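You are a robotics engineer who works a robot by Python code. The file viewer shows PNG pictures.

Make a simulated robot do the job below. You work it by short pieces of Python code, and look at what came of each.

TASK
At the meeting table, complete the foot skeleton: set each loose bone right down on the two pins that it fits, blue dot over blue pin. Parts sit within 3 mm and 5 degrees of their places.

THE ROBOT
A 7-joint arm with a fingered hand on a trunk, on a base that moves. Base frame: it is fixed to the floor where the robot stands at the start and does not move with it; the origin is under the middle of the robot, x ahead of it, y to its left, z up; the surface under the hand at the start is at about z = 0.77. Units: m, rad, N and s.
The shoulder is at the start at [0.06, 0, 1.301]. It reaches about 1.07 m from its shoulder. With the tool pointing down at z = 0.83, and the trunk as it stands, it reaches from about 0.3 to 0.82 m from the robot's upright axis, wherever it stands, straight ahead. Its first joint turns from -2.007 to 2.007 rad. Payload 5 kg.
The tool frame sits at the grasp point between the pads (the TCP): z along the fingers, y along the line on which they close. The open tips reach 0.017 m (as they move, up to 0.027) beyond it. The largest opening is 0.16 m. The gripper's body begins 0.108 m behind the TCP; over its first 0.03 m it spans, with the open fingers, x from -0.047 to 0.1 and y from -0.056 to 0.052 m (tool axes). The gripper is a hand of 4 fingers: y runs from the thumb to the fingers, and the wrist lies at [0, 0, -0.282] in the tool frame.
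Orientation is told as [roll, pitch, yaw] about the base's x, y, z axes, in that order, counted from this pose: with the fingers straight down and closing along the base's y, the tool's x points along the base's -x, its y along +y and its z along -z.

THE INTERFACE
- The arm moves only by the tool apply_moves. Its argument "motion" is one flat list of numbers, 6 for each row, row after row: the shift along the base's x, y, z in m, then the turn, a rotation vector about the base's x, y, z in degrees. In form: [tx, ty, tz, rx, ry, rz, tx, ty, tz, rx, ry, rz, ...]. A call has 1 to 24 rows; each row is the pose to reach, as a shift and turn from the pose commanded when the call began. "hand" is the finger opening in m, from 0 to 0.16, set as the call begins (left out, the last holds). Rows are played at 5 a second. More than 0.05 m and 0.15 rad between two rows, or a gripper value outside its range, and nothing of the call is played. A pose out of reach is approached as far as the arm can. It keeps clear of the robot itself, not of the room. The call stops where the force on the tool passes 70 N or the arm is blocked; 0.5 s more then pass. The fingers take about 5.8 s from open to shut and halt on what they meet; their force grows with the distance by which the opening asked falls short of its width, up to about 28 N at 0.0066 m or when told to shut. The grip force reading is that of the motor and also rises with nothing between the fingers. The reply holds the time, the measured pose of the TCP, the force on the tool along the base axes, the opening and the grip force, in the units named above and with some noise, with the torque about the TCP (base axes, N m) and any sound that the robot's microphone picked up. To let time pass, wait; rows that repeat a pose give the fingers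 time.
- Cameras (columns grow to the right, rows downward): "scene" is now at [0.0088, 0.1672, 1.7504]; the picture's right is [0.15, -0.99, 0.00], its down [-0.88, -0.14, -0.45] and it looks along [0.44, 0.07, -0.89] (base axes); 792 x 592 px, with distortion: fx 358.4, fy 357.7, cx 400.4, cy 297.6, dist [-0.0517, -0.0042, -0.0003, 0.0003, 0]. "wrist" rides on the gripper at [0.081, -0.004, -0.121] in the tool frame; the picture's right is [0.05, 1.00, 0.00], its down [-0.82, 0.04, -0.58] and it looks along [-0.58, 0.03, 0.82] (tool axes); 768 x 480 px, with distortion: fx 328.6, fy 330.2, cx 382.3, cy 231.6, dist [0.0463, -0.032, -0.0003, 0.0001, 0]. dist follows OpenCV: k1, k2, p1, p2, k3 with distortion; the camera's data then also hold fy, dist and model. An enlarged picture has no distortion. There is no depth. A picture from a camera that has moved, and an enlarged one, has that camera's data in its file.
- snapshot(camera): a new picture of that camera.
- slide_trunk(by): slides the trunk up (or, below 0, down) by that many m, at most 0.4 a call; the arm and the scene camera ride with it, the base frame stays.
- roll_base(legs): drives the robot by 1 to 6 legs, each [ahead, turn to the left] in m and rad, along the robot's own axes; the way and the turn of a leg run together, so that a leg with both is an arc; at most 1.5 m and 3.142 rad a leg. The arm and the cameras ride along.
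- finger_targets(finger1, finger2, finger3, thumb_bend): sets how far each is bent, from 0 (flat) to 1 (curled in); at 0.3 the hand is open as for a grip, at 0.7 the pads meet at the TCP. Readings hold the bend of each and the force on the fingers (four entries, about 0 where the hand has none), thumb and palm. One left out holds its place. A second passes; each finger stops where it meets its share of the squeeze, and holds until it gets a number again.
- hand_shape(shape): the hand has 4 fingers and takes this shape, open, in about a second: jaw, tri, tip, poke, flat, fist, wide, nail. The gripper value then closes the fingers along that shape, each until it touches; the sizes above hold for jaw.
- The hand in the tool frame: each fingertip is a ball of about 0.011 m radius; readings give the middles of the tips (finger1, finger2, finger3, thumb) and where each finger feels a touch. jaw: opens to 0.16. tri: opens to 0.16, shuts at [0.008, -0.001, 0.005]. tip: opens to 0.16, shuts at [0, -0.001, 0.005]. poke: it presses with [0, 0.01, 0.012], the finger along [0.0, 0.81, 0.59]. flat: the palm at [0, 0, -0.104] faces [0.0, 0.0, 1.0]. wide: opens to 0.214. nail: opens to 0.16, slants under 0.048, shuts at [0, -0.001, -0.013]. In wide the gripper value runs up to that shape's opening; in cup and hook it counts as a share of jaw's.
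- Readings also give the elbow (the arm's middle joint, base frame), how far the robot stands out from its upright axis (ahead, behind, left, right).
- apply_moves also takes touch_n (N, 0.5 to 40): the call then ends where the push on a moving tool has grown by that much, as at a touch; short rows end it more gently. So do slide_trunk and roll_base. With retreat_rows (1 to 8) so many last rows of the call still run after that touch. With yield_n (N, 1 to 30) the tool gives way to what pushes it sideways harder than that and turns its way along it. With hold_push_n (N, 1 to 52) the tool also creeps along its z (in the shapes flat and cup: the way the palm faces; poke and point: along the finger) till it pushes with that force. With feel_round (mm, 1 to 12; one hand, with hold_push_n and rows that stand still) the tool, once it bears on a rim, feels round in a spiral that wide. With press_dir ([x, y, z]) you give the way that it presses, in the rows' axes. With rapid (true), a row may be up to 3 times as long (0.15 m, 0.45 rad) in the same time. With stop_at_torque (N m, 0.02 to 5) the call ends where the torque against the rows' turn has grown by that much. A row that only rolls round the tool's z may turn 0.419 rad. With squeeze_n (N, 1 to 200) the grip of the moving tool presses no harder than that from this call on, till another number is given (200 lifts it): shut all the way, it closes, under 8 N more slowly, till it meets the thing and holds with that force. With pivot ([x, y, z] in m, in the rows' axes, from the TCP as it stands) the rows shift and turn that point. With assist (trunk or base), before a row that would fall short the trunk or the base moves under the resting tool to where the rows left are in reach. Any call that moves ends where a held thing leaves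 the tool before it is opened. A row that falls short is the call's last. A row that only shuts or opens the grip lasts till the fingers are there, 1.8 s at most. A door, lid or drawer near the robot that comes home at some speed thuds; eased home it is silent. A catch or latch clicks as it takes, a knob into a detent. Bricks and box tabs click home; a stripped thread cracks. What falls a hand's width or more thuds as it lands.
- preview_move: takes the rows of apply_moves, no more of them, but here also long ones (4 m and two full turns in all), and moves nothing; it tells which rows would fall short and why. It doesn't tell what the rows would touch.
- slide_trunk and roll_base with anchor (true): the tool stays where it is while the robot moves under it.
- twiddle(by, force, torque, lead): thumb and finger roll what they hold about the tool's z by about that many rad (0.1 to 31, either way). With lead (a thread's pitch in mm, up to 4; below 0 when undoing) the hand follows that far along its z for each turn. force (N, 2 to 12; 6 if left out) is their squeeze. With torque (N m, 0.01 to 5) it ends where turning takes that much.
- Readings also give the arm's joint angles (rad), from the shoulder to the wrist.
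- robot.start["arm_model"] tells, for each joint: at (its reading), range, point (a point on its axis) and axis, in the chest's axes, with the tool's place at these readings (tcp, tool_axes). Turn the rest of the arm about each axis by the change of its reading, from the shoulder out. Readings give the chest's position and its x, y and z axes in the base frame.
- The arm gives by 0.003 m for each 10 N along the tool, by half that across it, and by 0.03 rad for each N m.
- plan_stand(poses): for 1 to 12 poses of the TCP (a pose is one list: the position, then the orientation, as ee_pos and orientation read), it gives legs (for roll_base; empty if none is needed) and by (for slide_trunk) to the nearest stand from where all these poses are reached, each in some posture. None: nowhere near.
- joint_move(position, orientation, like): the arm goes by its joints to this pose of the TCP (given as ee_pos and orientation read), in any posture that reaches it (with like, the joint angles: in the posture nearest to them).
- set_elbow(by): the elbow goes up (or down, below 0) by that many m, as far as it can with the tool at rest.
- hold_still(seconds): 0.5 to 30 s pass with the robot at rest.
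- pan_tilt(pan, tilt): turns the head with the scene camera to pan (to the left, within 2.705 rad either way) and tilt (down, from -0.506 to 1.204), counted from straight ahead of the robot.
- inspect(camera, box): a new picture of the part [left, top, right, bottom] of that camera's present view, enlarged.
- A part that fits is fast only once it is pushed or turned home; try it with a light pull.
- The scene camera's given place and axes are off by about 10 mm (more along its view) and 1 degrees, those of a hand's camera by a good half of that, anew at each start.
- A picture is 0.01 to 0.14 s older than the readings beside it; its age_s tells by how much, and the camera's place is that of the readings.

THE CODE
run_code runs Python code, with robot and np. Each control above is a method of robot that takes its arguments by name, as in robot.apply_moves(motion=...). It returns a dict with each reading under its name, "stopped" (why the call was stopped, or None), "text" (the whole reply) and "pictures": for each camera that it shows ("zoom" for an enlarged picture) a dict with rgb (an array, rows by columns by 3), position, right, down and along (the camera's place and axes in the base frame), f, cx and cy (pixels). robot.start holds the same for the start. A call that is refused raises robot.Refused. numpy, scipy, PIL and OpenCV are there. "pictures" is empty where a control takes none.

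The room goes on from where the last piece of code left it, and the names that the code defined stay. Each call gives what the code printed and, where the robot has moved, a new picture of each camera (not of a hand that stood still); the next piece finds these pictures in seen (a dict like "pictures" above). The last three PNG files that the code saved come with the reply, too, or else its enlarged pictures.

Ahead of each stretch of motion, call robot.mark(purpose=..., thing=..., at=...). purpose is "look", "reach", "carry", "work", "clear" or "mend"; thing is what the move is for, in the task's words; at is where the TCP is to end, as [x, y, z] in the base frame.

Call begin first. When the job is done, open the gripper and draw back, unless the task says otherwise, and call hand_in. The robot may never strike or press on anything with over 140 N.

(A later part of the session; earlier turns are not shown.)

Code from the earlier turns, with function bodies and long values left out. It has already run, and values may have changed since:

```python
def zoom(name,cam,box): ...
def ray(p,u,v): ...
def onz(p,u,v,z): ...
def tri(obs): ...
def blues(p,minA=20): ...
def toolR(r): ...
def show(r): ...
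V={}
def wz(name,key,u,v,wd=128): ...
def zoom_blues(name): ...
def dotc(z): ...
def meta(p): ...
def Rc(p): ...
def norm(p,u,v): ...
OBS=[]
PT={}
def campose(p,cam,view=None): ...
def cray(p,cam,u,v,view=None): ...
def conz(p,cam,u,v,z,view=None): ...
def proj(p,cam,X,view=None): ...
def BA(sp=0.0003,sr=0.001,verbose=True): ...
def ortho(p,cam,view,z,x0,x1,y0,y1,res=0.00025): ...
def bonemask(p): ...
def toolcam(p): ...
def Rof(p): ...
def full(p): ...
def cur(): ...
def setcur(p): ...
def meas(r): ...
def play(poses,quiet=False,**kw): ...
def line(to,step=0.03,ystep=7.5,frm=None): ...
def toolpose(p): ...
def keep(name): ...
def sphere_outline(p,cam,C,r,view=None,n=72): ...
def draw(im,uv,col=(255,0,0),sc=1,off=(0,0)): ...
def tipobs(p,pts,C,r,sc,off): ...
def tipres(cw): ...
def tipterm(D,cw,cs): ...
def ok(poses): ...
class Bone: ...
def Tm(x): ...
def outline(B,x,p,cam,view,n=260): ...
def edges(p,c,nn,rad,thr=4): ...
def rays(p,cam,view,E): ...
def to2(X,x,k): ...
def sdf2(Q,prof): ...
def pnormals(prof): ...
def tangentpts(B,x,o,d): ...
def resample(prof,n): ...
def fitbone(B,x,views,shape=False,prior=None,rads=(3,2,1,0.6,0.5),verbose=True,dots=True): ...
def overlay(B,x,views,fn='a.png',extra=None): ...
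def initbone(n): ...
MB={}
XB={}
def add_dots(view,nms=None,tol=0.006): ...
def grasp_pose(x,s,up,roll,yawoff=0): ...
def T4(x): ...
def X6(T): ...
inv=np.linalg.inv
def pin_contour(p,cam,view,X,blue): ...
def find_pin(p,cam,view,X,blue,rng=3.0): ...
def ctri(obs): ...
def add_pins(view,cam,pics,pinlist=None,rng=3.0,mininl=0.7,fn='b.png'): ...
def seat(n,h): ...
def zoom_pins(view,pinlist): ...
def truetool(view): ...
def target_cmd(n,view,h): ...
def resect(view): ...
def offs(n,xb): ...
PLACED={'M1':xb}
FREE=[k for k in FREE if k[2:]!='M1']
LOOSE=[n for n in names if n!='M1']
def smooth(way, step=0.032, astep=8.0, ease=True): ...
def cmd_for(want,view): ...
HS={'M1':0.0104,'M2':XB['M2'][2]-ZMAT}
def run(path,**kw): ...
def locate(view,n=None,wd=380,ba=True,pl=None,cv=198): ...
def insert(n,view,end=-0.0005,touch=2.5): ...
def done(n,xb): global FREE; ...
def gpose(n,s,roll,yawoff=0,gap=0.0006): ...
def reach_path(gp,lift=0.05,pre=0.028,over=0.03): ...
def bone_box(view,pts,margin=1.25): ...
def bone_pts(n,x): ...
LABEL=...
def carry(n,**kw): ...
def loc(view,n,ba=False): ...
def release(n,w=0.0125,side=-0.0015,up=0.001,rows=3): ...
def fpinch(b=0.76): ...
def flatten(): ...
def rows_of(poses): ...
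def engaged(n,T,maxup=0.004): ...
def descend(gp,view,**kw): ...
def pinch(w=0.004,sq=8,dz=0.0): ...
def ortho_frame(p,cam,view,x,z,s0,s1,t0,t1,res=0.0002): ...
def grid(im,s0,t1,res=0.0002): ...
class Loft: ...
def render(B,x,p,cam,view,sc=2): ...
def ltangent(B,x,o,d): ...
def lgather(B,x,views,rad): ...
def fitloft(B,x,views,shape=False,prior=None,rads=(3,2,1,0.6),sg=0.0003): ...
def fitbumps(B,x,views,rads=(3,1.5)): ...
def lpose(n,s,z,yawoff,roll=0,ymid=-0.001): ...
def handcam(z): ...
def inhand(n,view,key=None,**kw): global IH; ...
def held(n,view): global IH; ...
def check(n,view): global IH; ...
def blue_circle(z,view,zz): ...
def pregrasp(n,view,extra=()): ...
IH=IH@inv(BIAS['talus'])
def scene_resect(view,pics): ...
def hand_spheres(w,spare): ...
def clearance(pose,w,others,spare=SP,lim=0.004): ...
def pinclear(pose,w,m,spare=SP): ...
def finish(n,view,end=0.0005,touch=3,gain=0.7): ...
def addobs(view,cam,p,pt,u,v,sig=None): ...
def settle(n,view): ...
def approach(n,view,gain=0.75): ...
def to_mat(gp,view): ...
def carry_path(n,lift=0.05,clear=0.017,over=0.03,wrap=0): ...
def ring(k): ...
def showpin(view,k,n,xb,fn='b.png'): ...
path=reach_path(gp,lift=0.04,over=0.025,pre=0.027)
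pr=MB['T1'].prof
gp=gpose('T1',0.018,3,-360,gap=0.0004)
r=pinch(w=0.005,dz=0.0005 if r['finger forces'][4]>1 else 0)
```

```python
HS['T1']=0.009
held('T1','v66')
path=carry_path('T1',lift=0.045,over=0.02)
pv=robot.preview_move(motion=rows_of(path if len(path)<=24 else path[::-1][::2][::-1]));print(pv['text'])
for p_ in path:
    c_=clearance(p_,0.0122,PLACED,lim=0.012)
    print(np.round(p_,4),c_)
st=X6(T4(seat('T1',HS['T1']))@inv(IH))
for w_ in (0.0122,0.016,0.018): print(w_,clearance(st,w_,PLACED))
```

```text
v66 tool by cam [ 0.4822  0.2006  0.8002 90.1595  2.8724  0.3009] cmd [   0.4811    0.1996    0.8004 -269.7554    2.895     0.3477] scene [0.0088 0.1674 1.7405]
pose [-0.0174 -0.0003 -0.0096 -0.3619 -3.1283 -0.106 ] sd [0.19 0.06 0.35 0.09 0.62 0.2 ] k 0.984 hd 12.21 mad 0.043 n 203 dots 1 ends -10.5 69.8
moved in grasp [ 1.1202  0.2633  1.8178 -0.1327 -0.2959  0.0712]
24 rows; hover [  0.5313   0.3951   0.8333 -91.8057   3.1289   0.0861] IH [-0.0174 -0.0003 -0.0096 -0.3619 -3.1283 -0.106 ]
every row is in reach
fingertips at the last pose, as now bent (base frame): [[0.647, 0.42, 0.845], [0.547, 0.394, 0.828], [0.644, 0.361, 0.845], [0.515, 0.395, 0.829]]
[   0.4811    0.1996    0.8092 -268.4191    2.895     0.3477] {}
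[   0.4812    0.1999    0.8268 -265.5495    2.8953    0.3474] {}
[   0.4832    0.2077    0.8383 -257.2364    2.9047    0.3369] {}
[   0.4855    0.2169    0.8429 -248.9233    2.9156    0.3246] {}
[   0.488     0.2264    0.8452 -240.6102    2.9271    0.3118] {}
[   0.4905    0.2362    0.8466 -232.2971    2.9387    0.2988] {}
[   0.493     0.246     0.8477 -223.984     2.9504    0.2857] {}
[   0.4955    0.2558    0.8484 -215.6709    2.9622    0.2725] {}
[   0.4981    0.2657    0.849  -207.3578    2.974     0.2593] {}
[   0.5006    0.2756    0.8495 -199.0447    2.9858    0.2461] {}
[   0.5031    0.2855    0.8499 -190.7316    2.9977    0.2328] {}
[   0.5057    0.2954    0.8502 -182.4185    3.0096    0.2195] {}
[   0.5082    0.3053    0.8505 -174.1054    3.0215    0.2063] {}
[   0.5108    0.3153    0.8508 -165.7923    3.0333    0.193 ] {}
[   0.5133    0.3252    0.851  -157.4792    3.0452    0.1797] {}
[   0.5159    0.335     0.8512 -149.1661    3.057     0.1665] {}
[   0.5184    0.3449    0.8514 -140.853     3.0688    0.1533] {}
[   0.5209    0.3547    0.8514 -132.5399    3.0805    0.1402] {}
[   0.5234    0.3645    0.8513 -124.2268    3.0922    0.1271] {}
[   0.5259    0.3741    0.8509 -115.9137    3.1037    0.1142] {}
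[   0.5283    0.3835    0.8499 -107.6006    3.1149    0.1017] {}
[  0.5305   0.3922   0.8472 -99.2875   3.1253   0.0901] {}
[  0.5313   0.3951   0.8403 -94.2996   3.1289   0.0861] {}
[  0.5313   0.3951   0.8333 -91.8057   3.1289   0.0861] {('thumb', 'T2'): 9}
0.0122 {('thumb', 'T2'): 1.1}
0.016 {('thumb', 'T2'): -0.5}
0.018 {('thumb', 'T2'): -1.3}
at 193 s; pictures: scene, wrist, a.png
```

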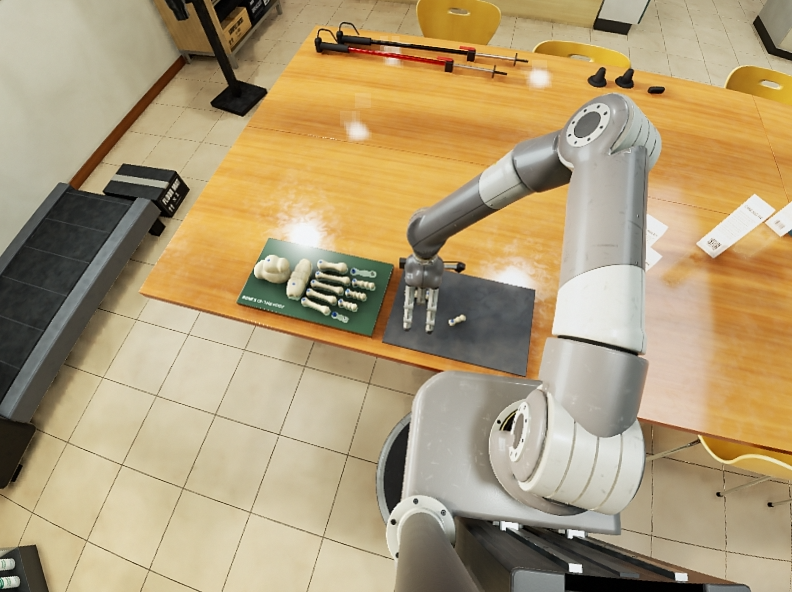

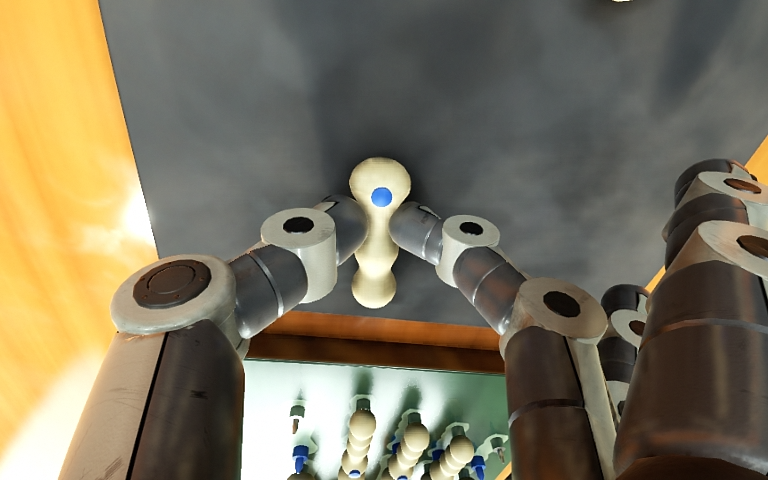

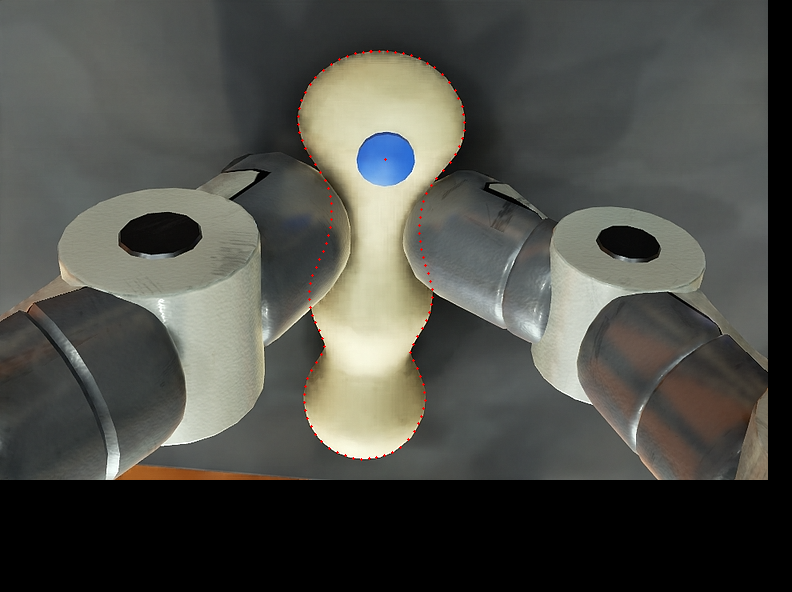

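```python
r=carry('T1',lift=0.045,over=0.02)
```

```text
24 rows; hover [  0.5313   0.3951   0.8333 -91.8057   3.1289   0.0861] IH [-0.0174 -0.0003 -0.0096 -0.3619 -3.1283 -0.106 ]
t 198.3 stop None | pos [0.5315 0.3944 0.8311] rpy [  3.15  -0.06 -92.13] F [-0.6, -0.6, -0.4] T [0.01, 0.0, 0.01] w 0.0121 g 8.5
   ff [0.0, 5.5, 0.1, 0.0, 5.2, 0.1] tips [[0.0301, 0.0953, 0.0048], [-0.0007, 0.0153, 0.0053], [-0.0294, 0.0947, 0.0038], [-0.0004, -0.0157, 0.0029]] q [0.002, 1.606, 1.183, 1.48, 1.908, -1.398, -1.199] chest [0.001, 0.0, 1.2909]
at 198 s; pictures: scene, wrist
```

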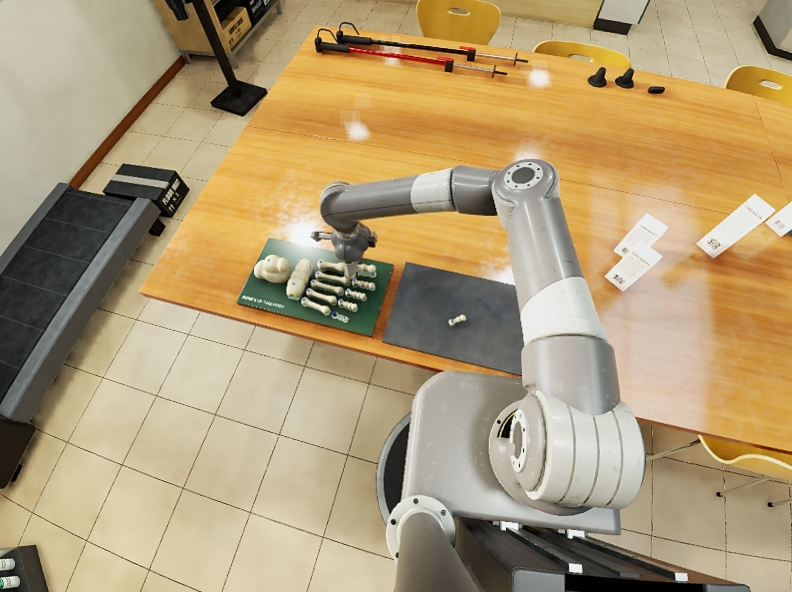

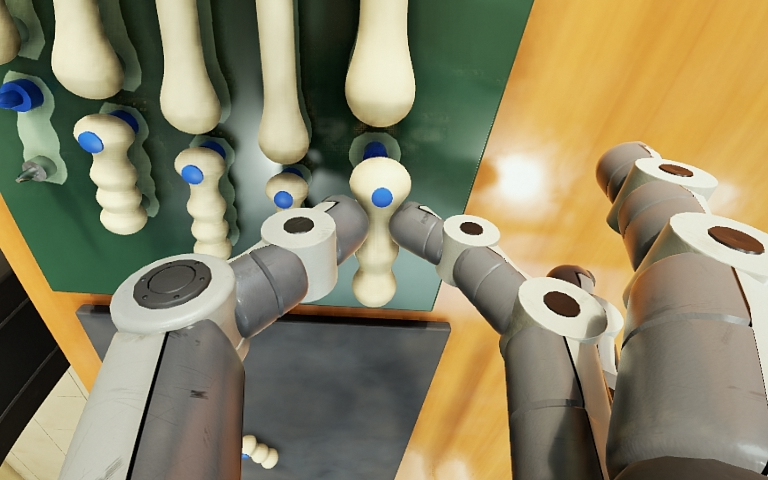

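```python
xb,T=loc('v67','T1',True)
showpin('v67','b_T1','T1',xb)
```

```text
v67 tool by cam [  0.5321   0.3947   0.8319 -92.1822   3.2846  -0.1374] cmd [  0.5313   0.3951   0.8333 -91.8057   3.1289   0.0861] scene [0.009  0.1675 1.7403]
v67 {'s_T5': (0.75, -0.08)}
   p_T3 area ratio 1.21
   p_T4 area ratio 1.23
   p_T2 area ratio 1.2
chi2 409.4 dof 752
w [ 1.6929 -0.7399  5.7764 15.697   1.3322  0.3956] +- [0.1482 0.3453 0.4898 0.5735 0.5981 0.5246]
s [-14.8781   1.6196  14.7708 -10.489   -7.5338  27.0834] +- [1.8984 2.2893 0.8632 2.5368 2.1928 1.4787]
pose [-0.0174 -0.0002 -0.0097 -0.3645 -3.394   0.4306] sd [0.15 0.06 0.31 0.09 0.62 0.21] k 0.984 hd 12.21 mad 0.051 n 209 dots 1 ends -10.5 69.8
T1 over collars (along,across,up) blue [ 0.52  0.96 24.99] steel [ 0.52  0.61 24.69] yaw,roll,pitch [-0.34 -0.14  0.29]
at 198 s; pictures: a.png, b.png
```

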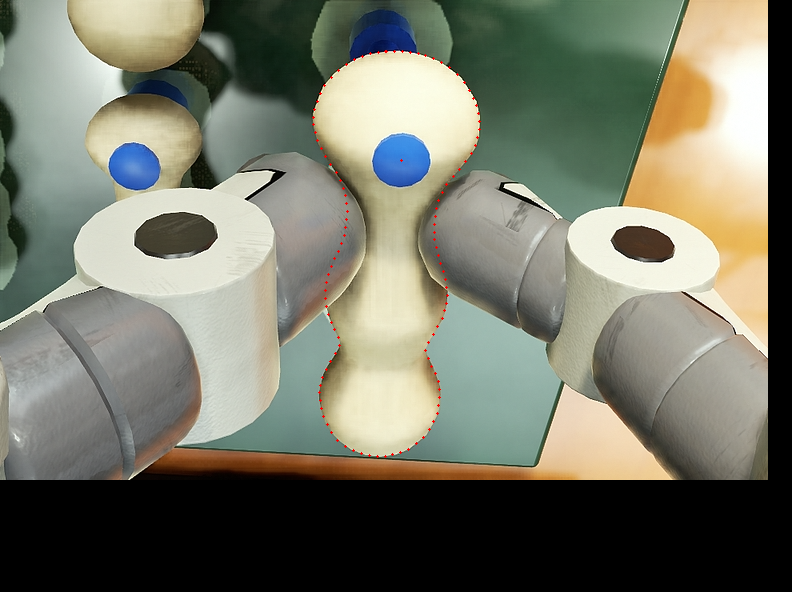

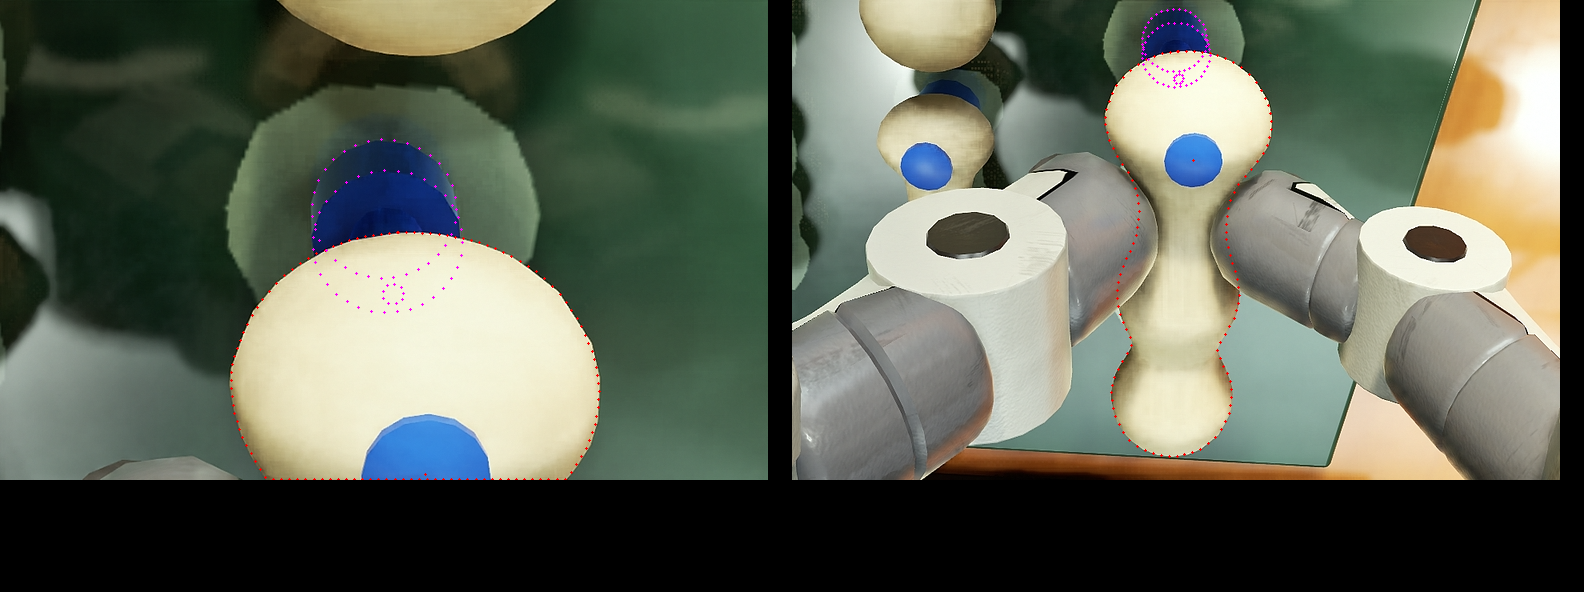

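```python
r=approach('T1','v67')
```

```text
to [  0.5306   0.3956   0.8292 -91.4622   3.2677  -0.2066]
t 199.2 stop None | pos [0.5323 0.3951 0.8281] rpy [  3.04  -0.06 -91.62] F [-1.1, 1.1, -0.4] T [0.03, 0.01, 0.01] w 0.0121 g 8.5
   ff [0.1, 5.5, 0.0, 0.0, 5.2, 0.0] tips [[0.0301, 0.0953, 0.0048], [-0.0007, 0.0153, 0.0053], [-0.0294, 0.0947, 0.0038], [-0.0004, -0.0157, 0.0029]] q [-0.002, 1.613, 1.18, 1.475, 1.902, -1.393, -1.208] chest [0.0009, -0.0001, 1.2909]
at 199 s; pictures: scene, wrist
```

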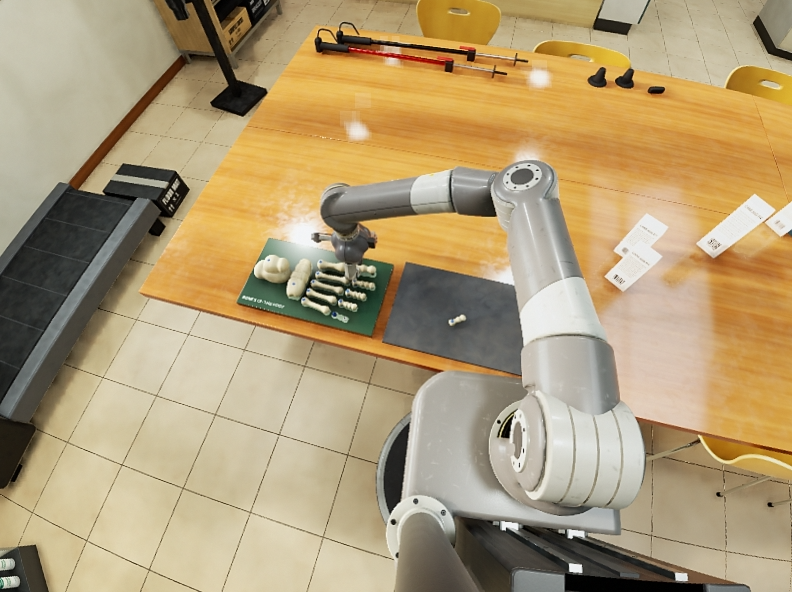

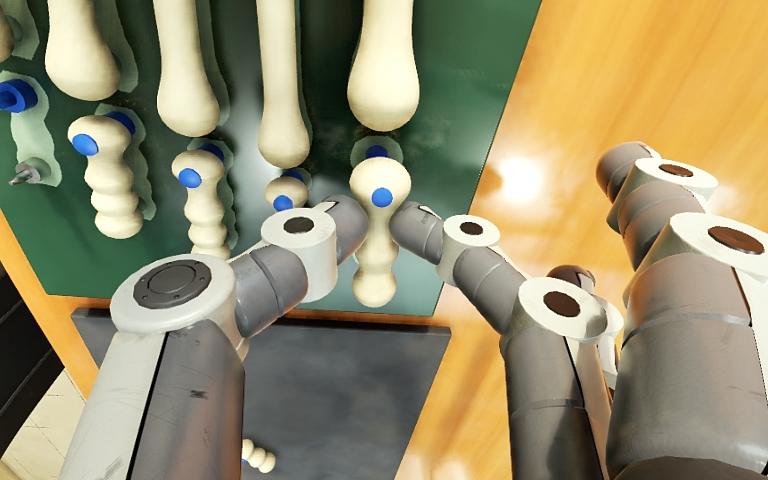

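```python
xb,T=loc('v68','T1')
print(T)
```

```text
v68 tool by cam [  0.5308   0.3963   0.8286 -91.6034   3.2765  -0.0785] cmd [  0.5306   0.3956   0.8292 -91.4622   3.2677  -0.2066] scene [0.0089 0.1674 1.7403]
v68 {'s_T5': (0.75, -0.01)}
   p_T3 area ratio 1.24
   p_T4 area ratio 1.26
   p_T2 area ratio 1.09
resect [ 0.81 -0.79  0.17 -0.87 -0.83 -0.25] res [0.3 0.2 0.8 2.7]
pose [-0.0174 -0.0002 -0.0097 -0.3566 -3.4371  0.4809] sd [0.15 0.06 0.31 0.09 0.62 0.21] k 0.984 hd 12.21 mad 0.048 n 210 dots 1 ends -10.5 69.8
T1 over collars (along,across,up) blue [-0.19  0.44 21.47] steel [-0.19  0.67 21.09] yaw,roll,pitch [ 0.23 -0.11  0.37]
[[ 1.     -0.004   0.0065 -0.0002]
 [ 0.004   1.      0.002   0.0004]
 [-0.0065 -0.0019  1.      0.0215]
 [ 0.      0.      0.      1.    ]]
at 199 s; pictures: a.png
```

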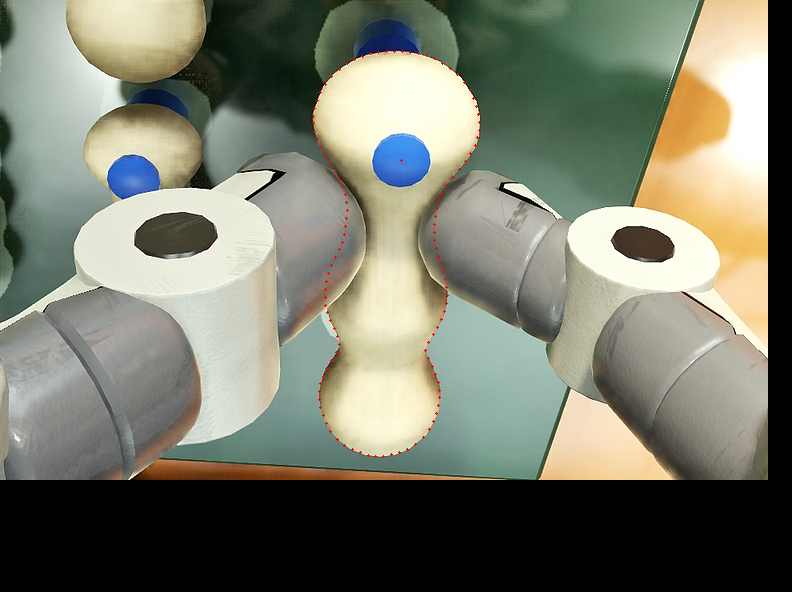

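```python
OBS[:]=[o for o in OBS if not(o[0]=='v68' and o[2]=='p_T2')]
resect('v68');xb,T=check('T1','v68');showpin('v68','b_T1','T1',xb)
```

```text
resect [ 0.72 -0.75 -0.02 -0.72 -0.35  0.48] res [0.3 0.4 0.9]
pose [-0.0174 -0.0002 -0.0097 -0.3526 -3.4451  0.4861] sd [0.15 0.06 0.3  0.09 0.62 0.21] k 0.984 hd 12.21 mad 0.049 n 210 dots 1 ends -10.5 69.8
T1 over collars (along,across,up) blue [-0.26  0.33 21.28] steel [-0.26  0.61 20.89] yaw,roll,pitch [ 0.27 -0.15  0.39]
at 199 s; pictures: a.png, b.png
```

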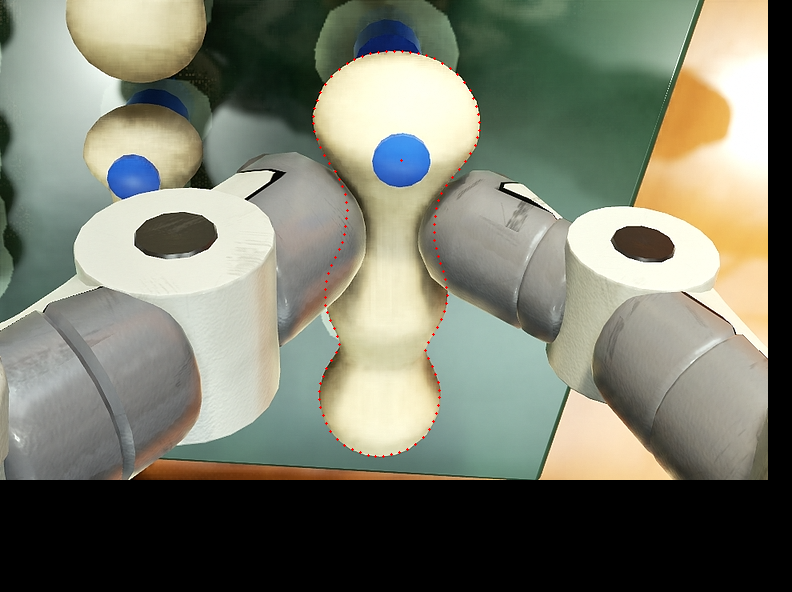

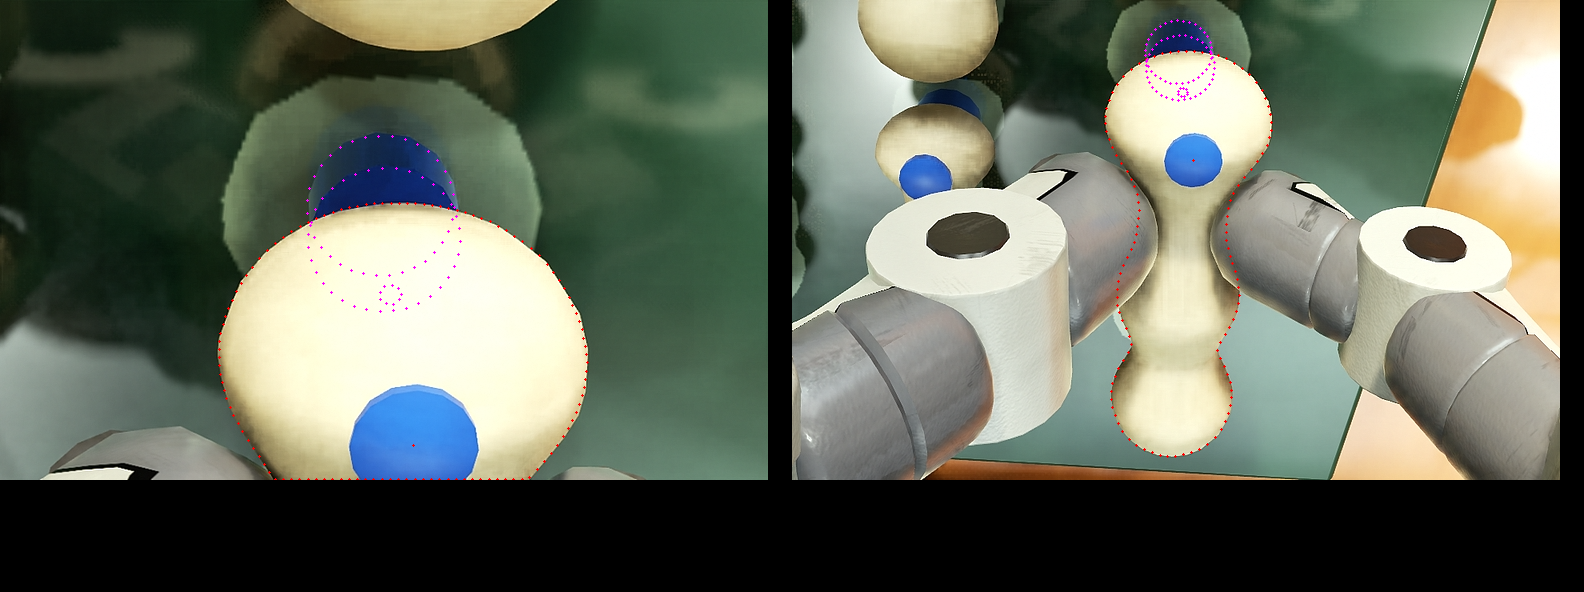

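```python
r=finish('T1','v68',end=0.0011)
```

```text
t 200.9 stop None | pos [0.5311 0.3943 0.8165] rpy [  3.21  -0.63 -91.67] F [-0.6, 2.7, 0.6] T [0.03, 0.01, 0.0] w 0.0121 g 8.0
   ff [0.0, 5.5, 0.0, 0.0, 6.0, 0.1] tips [[0.0301, 0.0953, 0.0048], [-0.0007, 0.0153, 0.0053], [-0.0294, 0.0947, 0.0038], [0.0003, -0.0172, 0.0027]] q [-0.014, 1.625, 1.168, 1.457, 1.894, -1.386, -1.213] chest [0.0008, 0.0002, 1.2909]
at 201 s; pictures: scene, wrist
```

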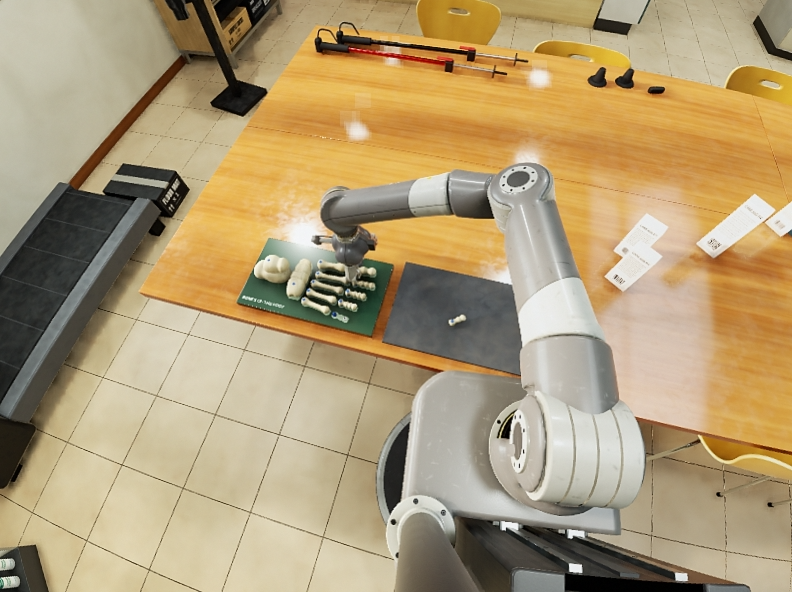

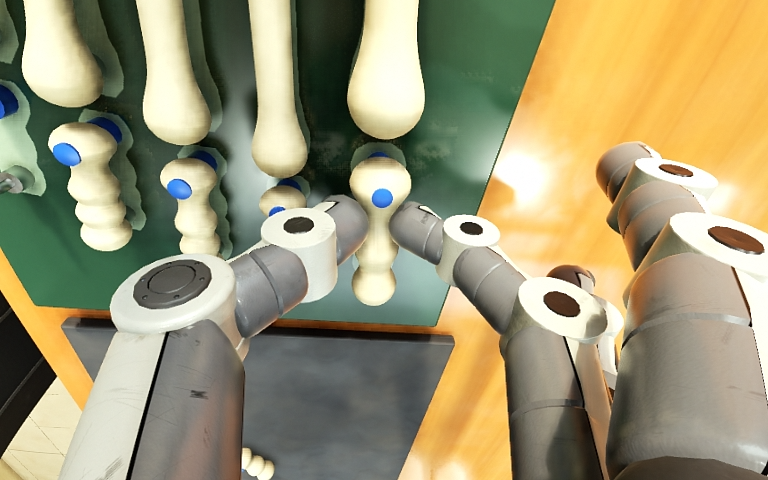

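```python
xb,T=loc('v69','T1');print(engaged('T1',T));showpin('v69','b_T1','T1',xb)
tp=X6(truetool('v69'))
for w_ in (0.0122,0.016,0.018): print(w_,clearance(tp,w_,PLACED))
```

```text
v69 tool by cam [  0.5312   0.3941   0.8177 -91.7035   3.3276  -0.4685] cmd [  0.5303   0.3955   0.8181 -91.654    3.3689  -0.4778] scene [0.0086 0.1678 1.7403]
v69 {}
   p_T3 area ratio 1.2
   p_T4 area ratio 1.24
   p_T2 area ratio 0.36
resect [-0.25  0.39  0.2   0.3   0.45 -0.49] res [0.4 0.6]
pose [-0.0177 -0.0002 -0.0092 -0.5664 -3.7042  1.7157] sd [0.19 0.06 0.35 0.09 0.62 0.21] k 0.984 hd 12.21 mad 0.052 n 215 dots 1 ends -10.5 69.8
T1 over collars (along,across,up) blue [ 0.44 -0.4  10.89] steel [ 0.43 -0.43  9.59] yaw,roll,pitch [-0.03 -0.4   1.29]
True
0.0122 {('thumb', 'T2'): 1.7}
0.016 {('thumb', 'T2'): -0.0}
0.018 {('thumb', 'T2'): -1.0}
at 201 s; pictures: a.png, b.png
```

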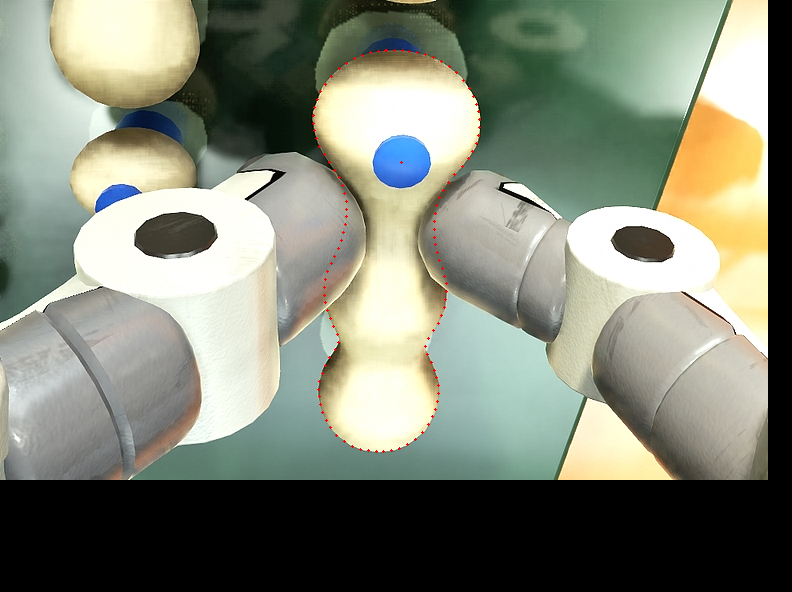

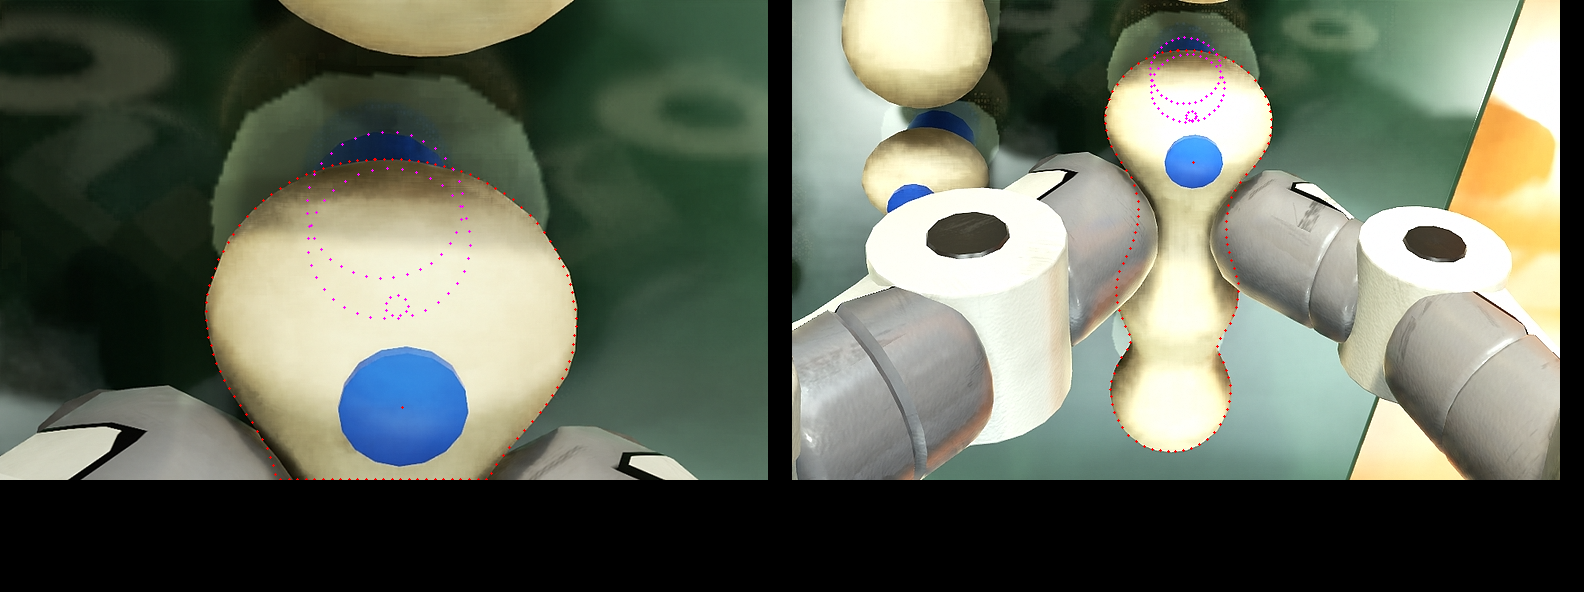

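```python
r=release('T1',w=0.0162,side=0.0005,up=0.0005,rows=1)
```

```text
t 201.6 stop None | pos [0.5318 0.3951 0.8185] rpy [  3.21  -0.63 -91.67] F [-0.4, 0.9, -0.7] T [0.04, 0.03, 0.03] w 0.0156 g 0.1
   ff [0.1, 0.0, 0.0, 0.0, 0.3, 0.0] tips [[0.0301, 0.0953, 0.0048], [0.0, 0.0169, 0.006], [-0.0294, 0.0947, 0.0038], [-0.0007, -0.0191, 0.004]] q [-0.014, 1.625, 1.168, 1.457, 1.894, -1.386, -1.211] chest [0.0009, 0.0, 1.2909]
None
at 202 s; pictures: scene, wrist
```

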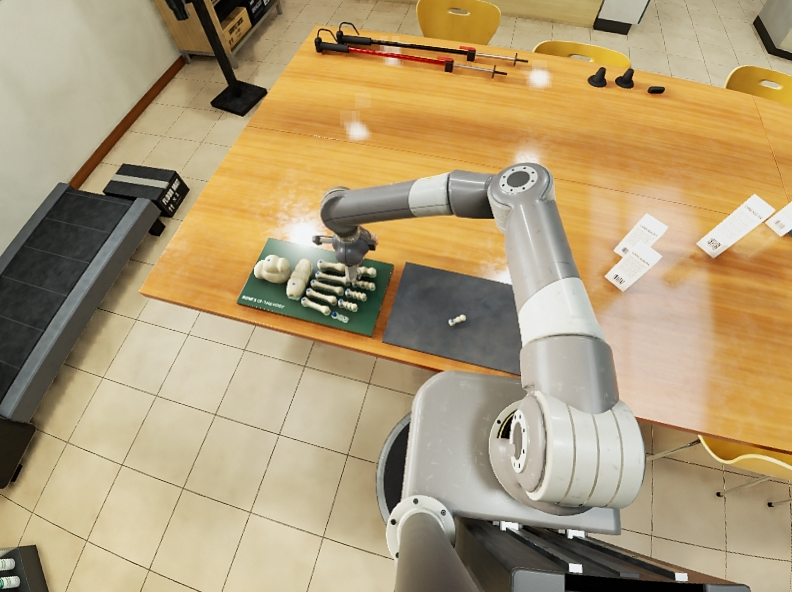

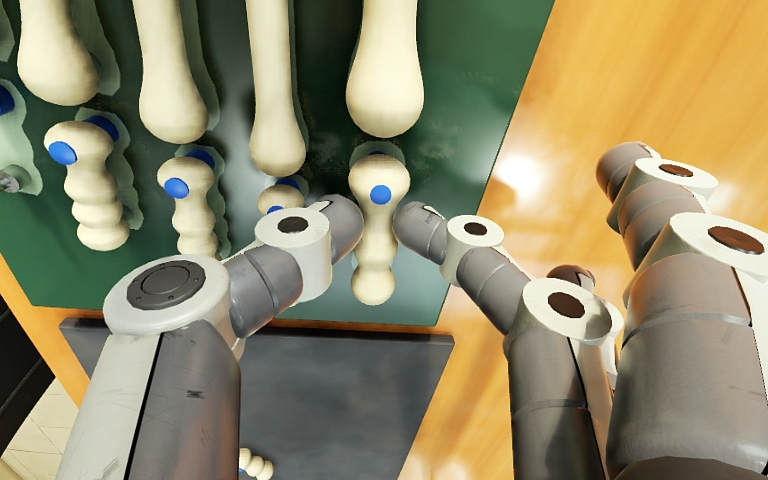

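```python
settle('T1','v70')
print(np.round(np.array(MB['T5'].prof)*1e3,1).tolist(), MB['T5'].k, MB['T5'].hd, np.linalg.norm(PT['b_T5']-PT['s_T5']))
print(seat('T5',0.007))
for yo in (0,-180):
  for s_ in (0.011,0.014,0.02,0.026):
    for ro in (3,4.5,6):
        g=gpose('T5',s_,ro,yo,gap=0.0002);ih=inv(T4(g))@T4(XB['T5']);st=X6(T4(seat('T5',0.0075))@inv(ih))
        print(yo,s_,ro,np.round(g,4),np.round(st[3]),clearance(st,0.014,PLACED,lim=0.003))
```

```text
v70 tool by cam [  0.5318   0.395    0.8174 -91.6837   3.2573  -0.5874] cmd [  0.5308   0.3955   0.8186 -91.654    3.3689  -0.4778] scene [0.0089 0.1675 1.7403]
v70 {}
   p_T3 area ratio 1.24
   p_T4 area ratio 1.28
resect [-0.07 -0.73  0.22 -0.75  0.15  0.32] res [0.6 0.3]
pose [-0.0187 -0.0008 -0.0096 -0.456  -3.4096  0.7008] sd [0.18 0.05 0.35 0.09 0.62 0.22] k 0.984 hd 12.21 mad 0.054 n 228 dots 1 ends -10.5 69.8
T1 over collars (along,across,up) blue [-0.16 -0.02 10.18] steel [-0.16  0.07 10.08] yaw,roll,pitch [ 0.09 -0.15  0.09]
Traceback (most recent call last):
  File "code137", line 1, in <module>
    settle('T1','v70')
    ~~~~~~^^^^^^^^^^^^
  File "code107", line 3, in settle
    xb,T=loc(view,n);assert engaged(n,T,0.001);done(n,xb);PT['p_'+n]=(T4(xb)@[0,0,MB[n].hd,1])[:3]
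                            ~~~~~~~^^^^^^^^^^^
AssertionError
at 202 s; pictures: a.png
```

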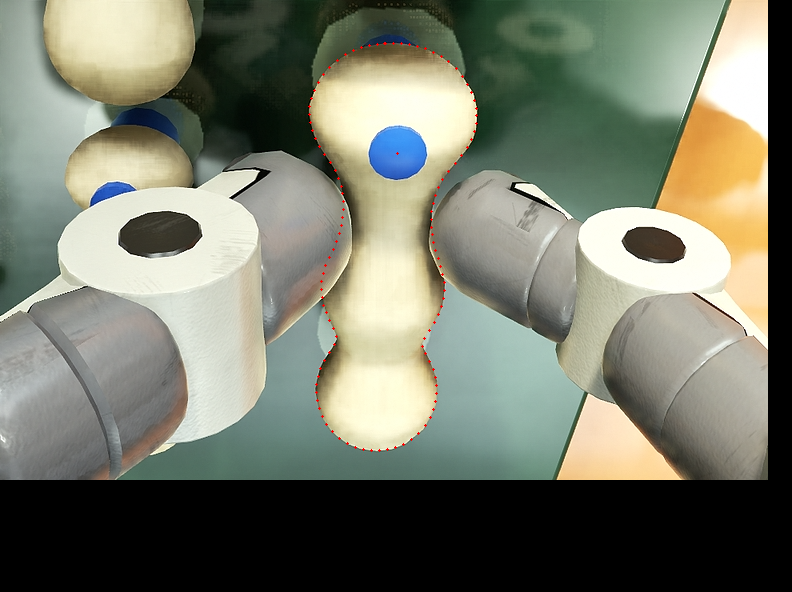

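```python
HS['T1']=0.010
OBS[:]=[o for o in OBS if o[0]!='v70']
settle('T1','v70')
print(np.round(np.array(MB['T5'].prof)*1e3,1).tolist(), MB['T5'].k, MB['T5'].hd, np.linalg.norm(PT['b_T5']-PT['s_T5']))
print(seat('T5',0.007))
for yo in (0,-180):
  for s_ in (0.011,0.014,0.02,0.026):
    for ro in (3,4.5,6):
        g=gpose('T5',s_,ro,yo,gap=0.0002);ih=inv(T4(g))@T4(XB['T5']);st=X6(T4(seat('T5',0.0075))@inv(ih))
        print(yo,s_,ro,np.round(g,4),np.round(st[3]),clearance(st,0.014,PLACED,lim=0.003))
```

```text
v70 tool by cam [  0.5318   0.395    0.8174 -91.6837   3.2573  -0.5874] cmd [  0.5308   0.3955   0.8186 -91.654    3.3689  -0.4778] scene [0.0089 0.1675 1.7403]
v70 {}
   p_T3 area ratio 1.24
   p_T4 area ratio 1.28
resect [-0.08 -0.74  0.22 -0.75  0.15  0.32] res [0.6 0.3]
pose [-0.0186 -0.0008 -0.0097 -0.448  -3.4281  0.6575] sd [0.16 0.06 0.31 0.09 0.62 0.21] k 0.984 hd 12.21 mad 0.056 n 207 dots 1 ends -10.5 69.8
T1 over collars (along,across,up) blue [-0.11 -0.02 10.08] steel [-0.11  0.08 10.03] yaw,roll,pitch [ 0.1  -0.17  0.05]
[[-8.4, 0.0], [-8.0, 1.7], [-7.6, 3.4], [-7.0, 5.0], [-6.1, 6.5], [-5.0, 7.8], [-3.5, 8.8], [-2.0, 9.6], [-0.3, 10.1], [1.4, 9.8], [3.0, 9.1], [4.5, 8.2], [6.0, 7.4], [7.6, 6.7], [9.3, 6.1], [11.0, 6.1], [12.7, 6.4], [14.3, 7.0], [16.0, 7.6], [17.6, 8.2], [19.3, 8.5], [21.0, 8.3], [22.7, 7.8], [24.3, 7.2], [26.0, 6.7], [27.7, 6.9], [29.3, 7.6], [30.9, 8.2], [32.5, 8.9], [34.3, 9.0], [36.0, 8.8], [37.6, 8.2], [39.1, 7.3], [40.5, 6.2], [41.5, 4.9], [42.4, 3.3], [42.9, 1.7], [43.3, 0.0]] 0.983759650041435 0.009304632605444571 0.033943621565362084
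[   0.3849    0.4399    0.8047 -106.1191    0.        0.    ]
0 0.011 3 [  0.4116   0.0977   0.7986 -59.8314   3.       0.    ] -106.0 {('f1@94', 'M2'): -4.7, ('f1@102', 'M2'): -5.4, ('f1@110', 'M2'): 0.4, ('f3@94', 'T3'): -0.3, ('finger', 'T4'): 0.7}
0 0.011 4.5 [  0.4115   0.0976   0.7992 -59.8314   4.5      0.    ] -106.0 {('f1@94', 'M2'): -2.4, ('f1@102', 'M2'): -2.1, ('f3@94', 'T3'): 1.5, ('finger', 'T4'): 1.6}
0 0.011 6 [  0.4114   0.0976   0.7999 -59.8314   6.       0.    ] -106.0 {('f1@94', 'M2'): 0.1, ('f1@102', 'M2'): 1.2, ('finger', 'T4'): 2.5}
0 0.014 3 [  0.4131   0.0951   0.7986 -59.8314   3.       0.    ] -106.0 {('f1@94', 'M2'): -5.0, ('f1@102', 'M2'): -5.9, ('f1@110', 'M2'): 0.0, ('f3@94', 'T3'): 0.0, ('finger', 'T4'): 2.3}
0 0.014 4.5 [  0.413    0.095    0.7992 -59.8314   4.5      0.    ] -106.0 {('f1@94', 'M2'): -2.8, ('f1@102', 'M2'): -2.5, ('f3@94', 'T3'): 1.8}
0 0.014 6 [  0.4129   0.095    0.7999 -59.8314   6.       0.    ] -106.0 {('f1@94', 'M2'): -0.2, ('f1@102', 'M2'): 0.9}
0 0.02 3 [  0.4161   0.0899   0.7986 -59.8314   3.       0.    ] -106.0 {('f1@94', 'M2'): -4.4, ('f1@102', 'M2'): -5.2, ('f1@110', 'M2'): 0.5, ('f3@94', 'T3'): -2.1, ('finger', 'T4'): 1.4}
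0 0.02 4.5 [  0.416    0.0899   0.7992 -59.8314   4.5      0.    ] -106.0 {('f1@94', 'M2'): -2.2, ('f1@102', 'M2'): -1.9, ('f3@94', 'T3'): -0.2, ('finger', 'T4'): 2.3}
0 0.02 6 [  0.4159   0.0898   0.7999 -59.8314   6.       0.    ] -106.0 {('f1@94', 'M2'): 0.3, ('f1@102', 'M2'): 1.4, ('f3@94', 'T3'): 2.0}
0 0.026 3 [  0.4191   0.0847   0.7986 -59.8314   3.       0.    ] -106.0 {('f1@94', 'M2'): -1.7, ('f1@102', 'M2'): -2.4, ('f1@110', 'M2'): 2.6, ('f3@94', 'T3'): -2.0, ('finger', 'T4'): 1.9, ('f1@102', 'T2'): 2.9}
0 0.026 4.5 [  0.419    0.0847   0.7992 -59.8314   4.5      0.    ] -106.0 {('f1@94', 'M2'): 0.2, ('f1@102', 'M2'): 0.4, ('f3@94', 'T3'): -0.0, ('finger', 'T4'): 2.8}
0 0.026 6 [  0.4189   0.0846   0.7999 -59.8314   6.       0.    ] -106.0 {('f1@94', 'M2'): 2.4, ('f3@94', 'T3'): 2.2}
-180 0.011 3 [   0.4112    0.0975    0.7986 -239.8314    3.        0.    ] 74.0 {('thumb', 'T4'): -0.8}
-180 0.011 4.5 [   0.4113    0.0975    0.7992 -239.8314    4.5       0.    ] 74.0 {('thumb', 'T4'): -0.8}
-180 0.011 6 [   0.4114    0.0976    0.7999 -239.8314    6.        0.    ] 74.0 {('thumb', 'T4'): -0.7}
-180 0.014 3 [   0.4127    0.0949    0.7986 -239.8314    3.        0.    ] 74.0 {('thumb', 'T4'): 0.6}
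-180 0.014 4.5 [   0.4128    0.0949    0.7992 -239.8314    4.5       0.    ] 74.0 {('thumb', 'T4'): 0.7}
-180 0.014 6 [   0.4129    0.095     0.7999 -239.8314    6.        0.    ] 74.0 {('thumb', 'T4'): 0.8}
-180 0.02 3 [   0.4157    0.0897    0.7986 -239.8314    3.        0.    ] 74.0 {('thumb', 'T4'): 0.1}
-180 0.02 4.5 [   0.4158    0.0897    0.7992 -239.8314    4.5       0.    ] 74.0 {('thumb', 'T4'): 0.2}
-180 0.02 6 [   0.4159    0.0898    0.7999 -239.8314    6.        0.    ] 74.0 {('thumb', 'T4'): 0.1}
-180 0.026 3 [   0.4187    0.0845    0.7986 -239.8314    3.        0.    ] 74.0 {('thumb', 'T4'): 0.6}
-180 0.026 4.5 [   0.4188    0.0846    0.7992 -239.8314    4.5       0.    ] 74.0 {('thumb', 'T4'): 0.6}
-180 0.026 6 [   0.419     0.0846    0.7999 -239.8314    6.        0.    ] 74.0 {('thumb', 'T4'): 0.6}
at 202 s; pictures: a.png
```

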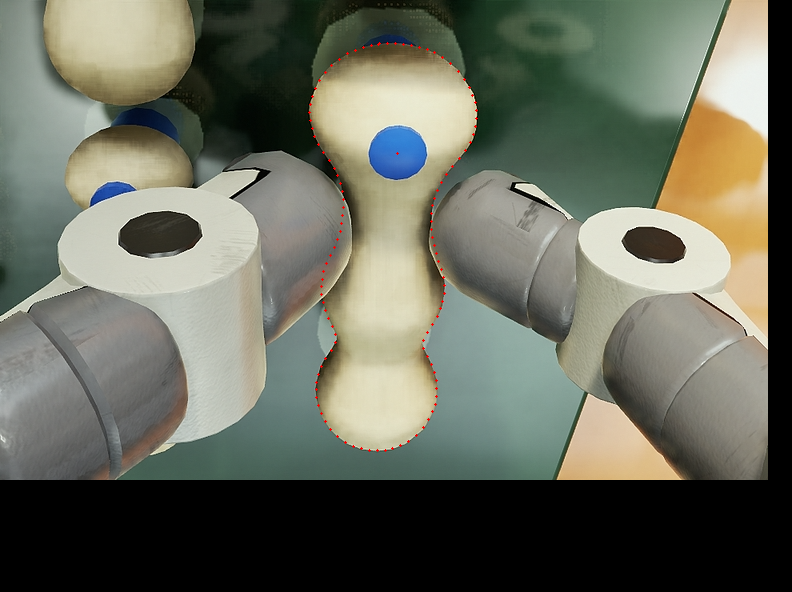

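```python
gp=gpose('T5',0.0263,4.8,0);print(gp)
path=reach_path(gp,lift=0.04,over=0.025,pre=0.029)
robot.mark(purpose='reach',thing=LABEL['T5'],at=gp[:3].tolist())
r=run(path)
```

```text
[  0.4192   0.0844   0.7998 -59.8314   4.8      0.    ]
14 rows to [  0.4192   0.0844   0.8288 -59.8314   4.8      0.    ]
t 204.9 stop None | pos [0.4203 0.0822 0.8296] rpy [  4.58   0.17 -60.1 ] F [-0.4, 0.0, 0.5] T [0.0, 0.01, -0.02] w 0.015 g 0.1
   ff [0.0, 0.1, 0.0, 0.1, 0.0, 0.0] tips [[0.0293, 0.125, -0.0146], [-0.0007, 0.0182, 0.0077], [-0.0297, 0.125, -0.0155], [-0.0001, -0.0197, 0.0037]] q [0.869, 1.518, 1.016, 2.297, 1.499, -1.272, -1.782] chest [0.0007, 0.0003, 1.2902]
at 205 s; pictures: scene, wrist
```

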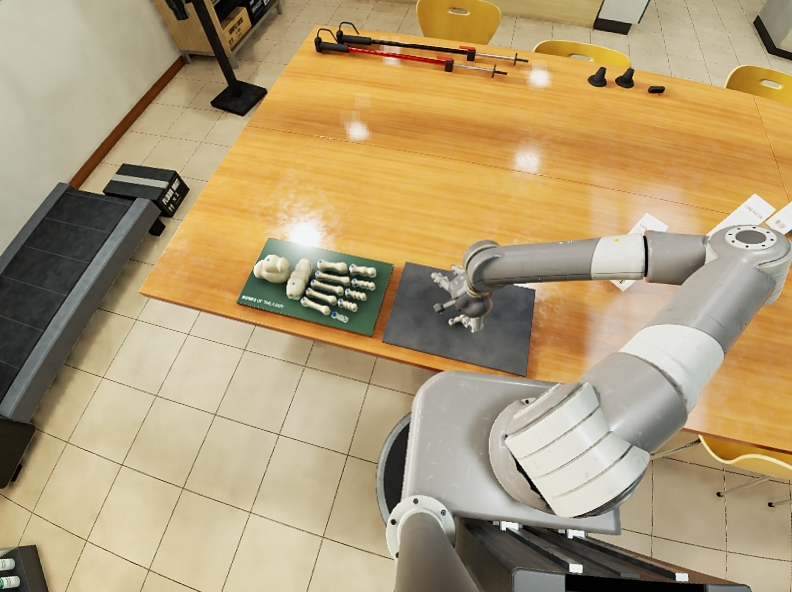

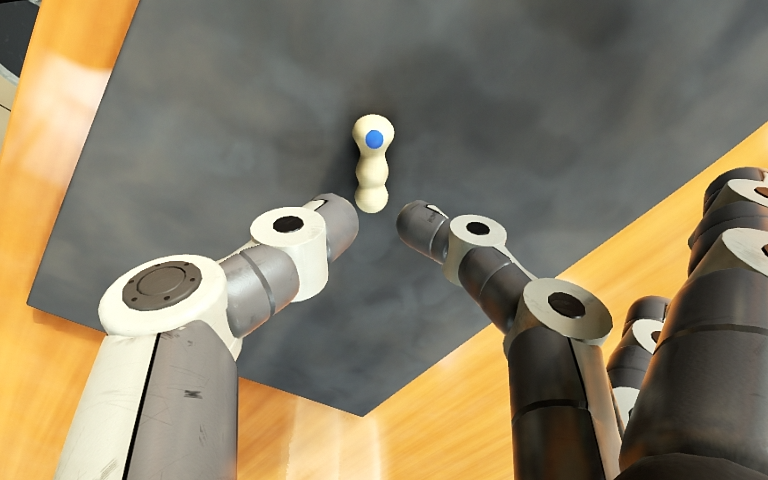

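```python
pregrasp('T5','v71',extra=[(V['v16']['z']['T5'],'w','v16'),(V['v26']['z']['T5'],'w','v26')])
print(XB['T5']);print(np.round(np.array(MB['T5'].prof)*1e3,1).tolist())
```

```text
v71 tool by cam [  0.4202   0.0835   0.8288 -60.166    4.8154   0.0739] cmd [  0.4192   0.0844   0.8288 -59.8314   4.8      0.    ] scene [0.009  0.1674 1.739 ]
[('T5', np.float64(1.16))]
chi2 419.6 dof 770
w [ 1.6823 -0.7302  5.8009 15.7432  1.3644  0.3283] +- [0.1464 0.3448 0.4888 0.5678 0.5911 0.5193]
s [-14.9342   1.5689  14.7865 -10.5451  -7.4981  27.0389] +- [1.8956 2.2838 0.8612 2.5324 2.1913 1.4772]
pose [  0.4055   0.1074   0.7866 -59.6948  -0.0157   0.0556] sd [0.04 0.06 0.06 0.08 0.18 0.14] k 0.995 hd 9.30 mad 0.063 n 942 dots 4 ends -8.0 43.3
HS 0.006627399494437358
[  0.4055   0.1074   0.7866 -59.6948  -0.0157   0.0556]
[[-8.0, 0.0], [-7.8, 1.7], [-7.5, 3.4], [-6.9, 5.0], [-6.0, 6.5], [-4.9, 7.9], [-3.5, 8.9], [-1.9, 9.7], [-0.2, 10.0], [1.5, 9.8], [3.1, 9.1], [4.6, 8.2], [6.1, 7.4], [7.7, 6.7], [9.3, 6.1], [11.1, 6.0], [12.8, 6.4], [14.4, 6.9], [16.1, 7.6], [17.7, 8.1], [19.4, 8.4], [21.1, 8.3], [22.8, 7.9], [24.4, 7.3], [26.1, 6.7], [27.8, 6.8], [29.4, 7.6], [31.0, 8.3], [32.6, 8.8], [34.4, 9.0], [36.1, 8.7], [37.7, 8.2], [39.2, 7.3], [40.6, 6.2], [41.8, 5.0], [42.4, 3.4], [42.9, 1.7], [43.3, 0.0]]
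at 205 s; pictures: b.png
```

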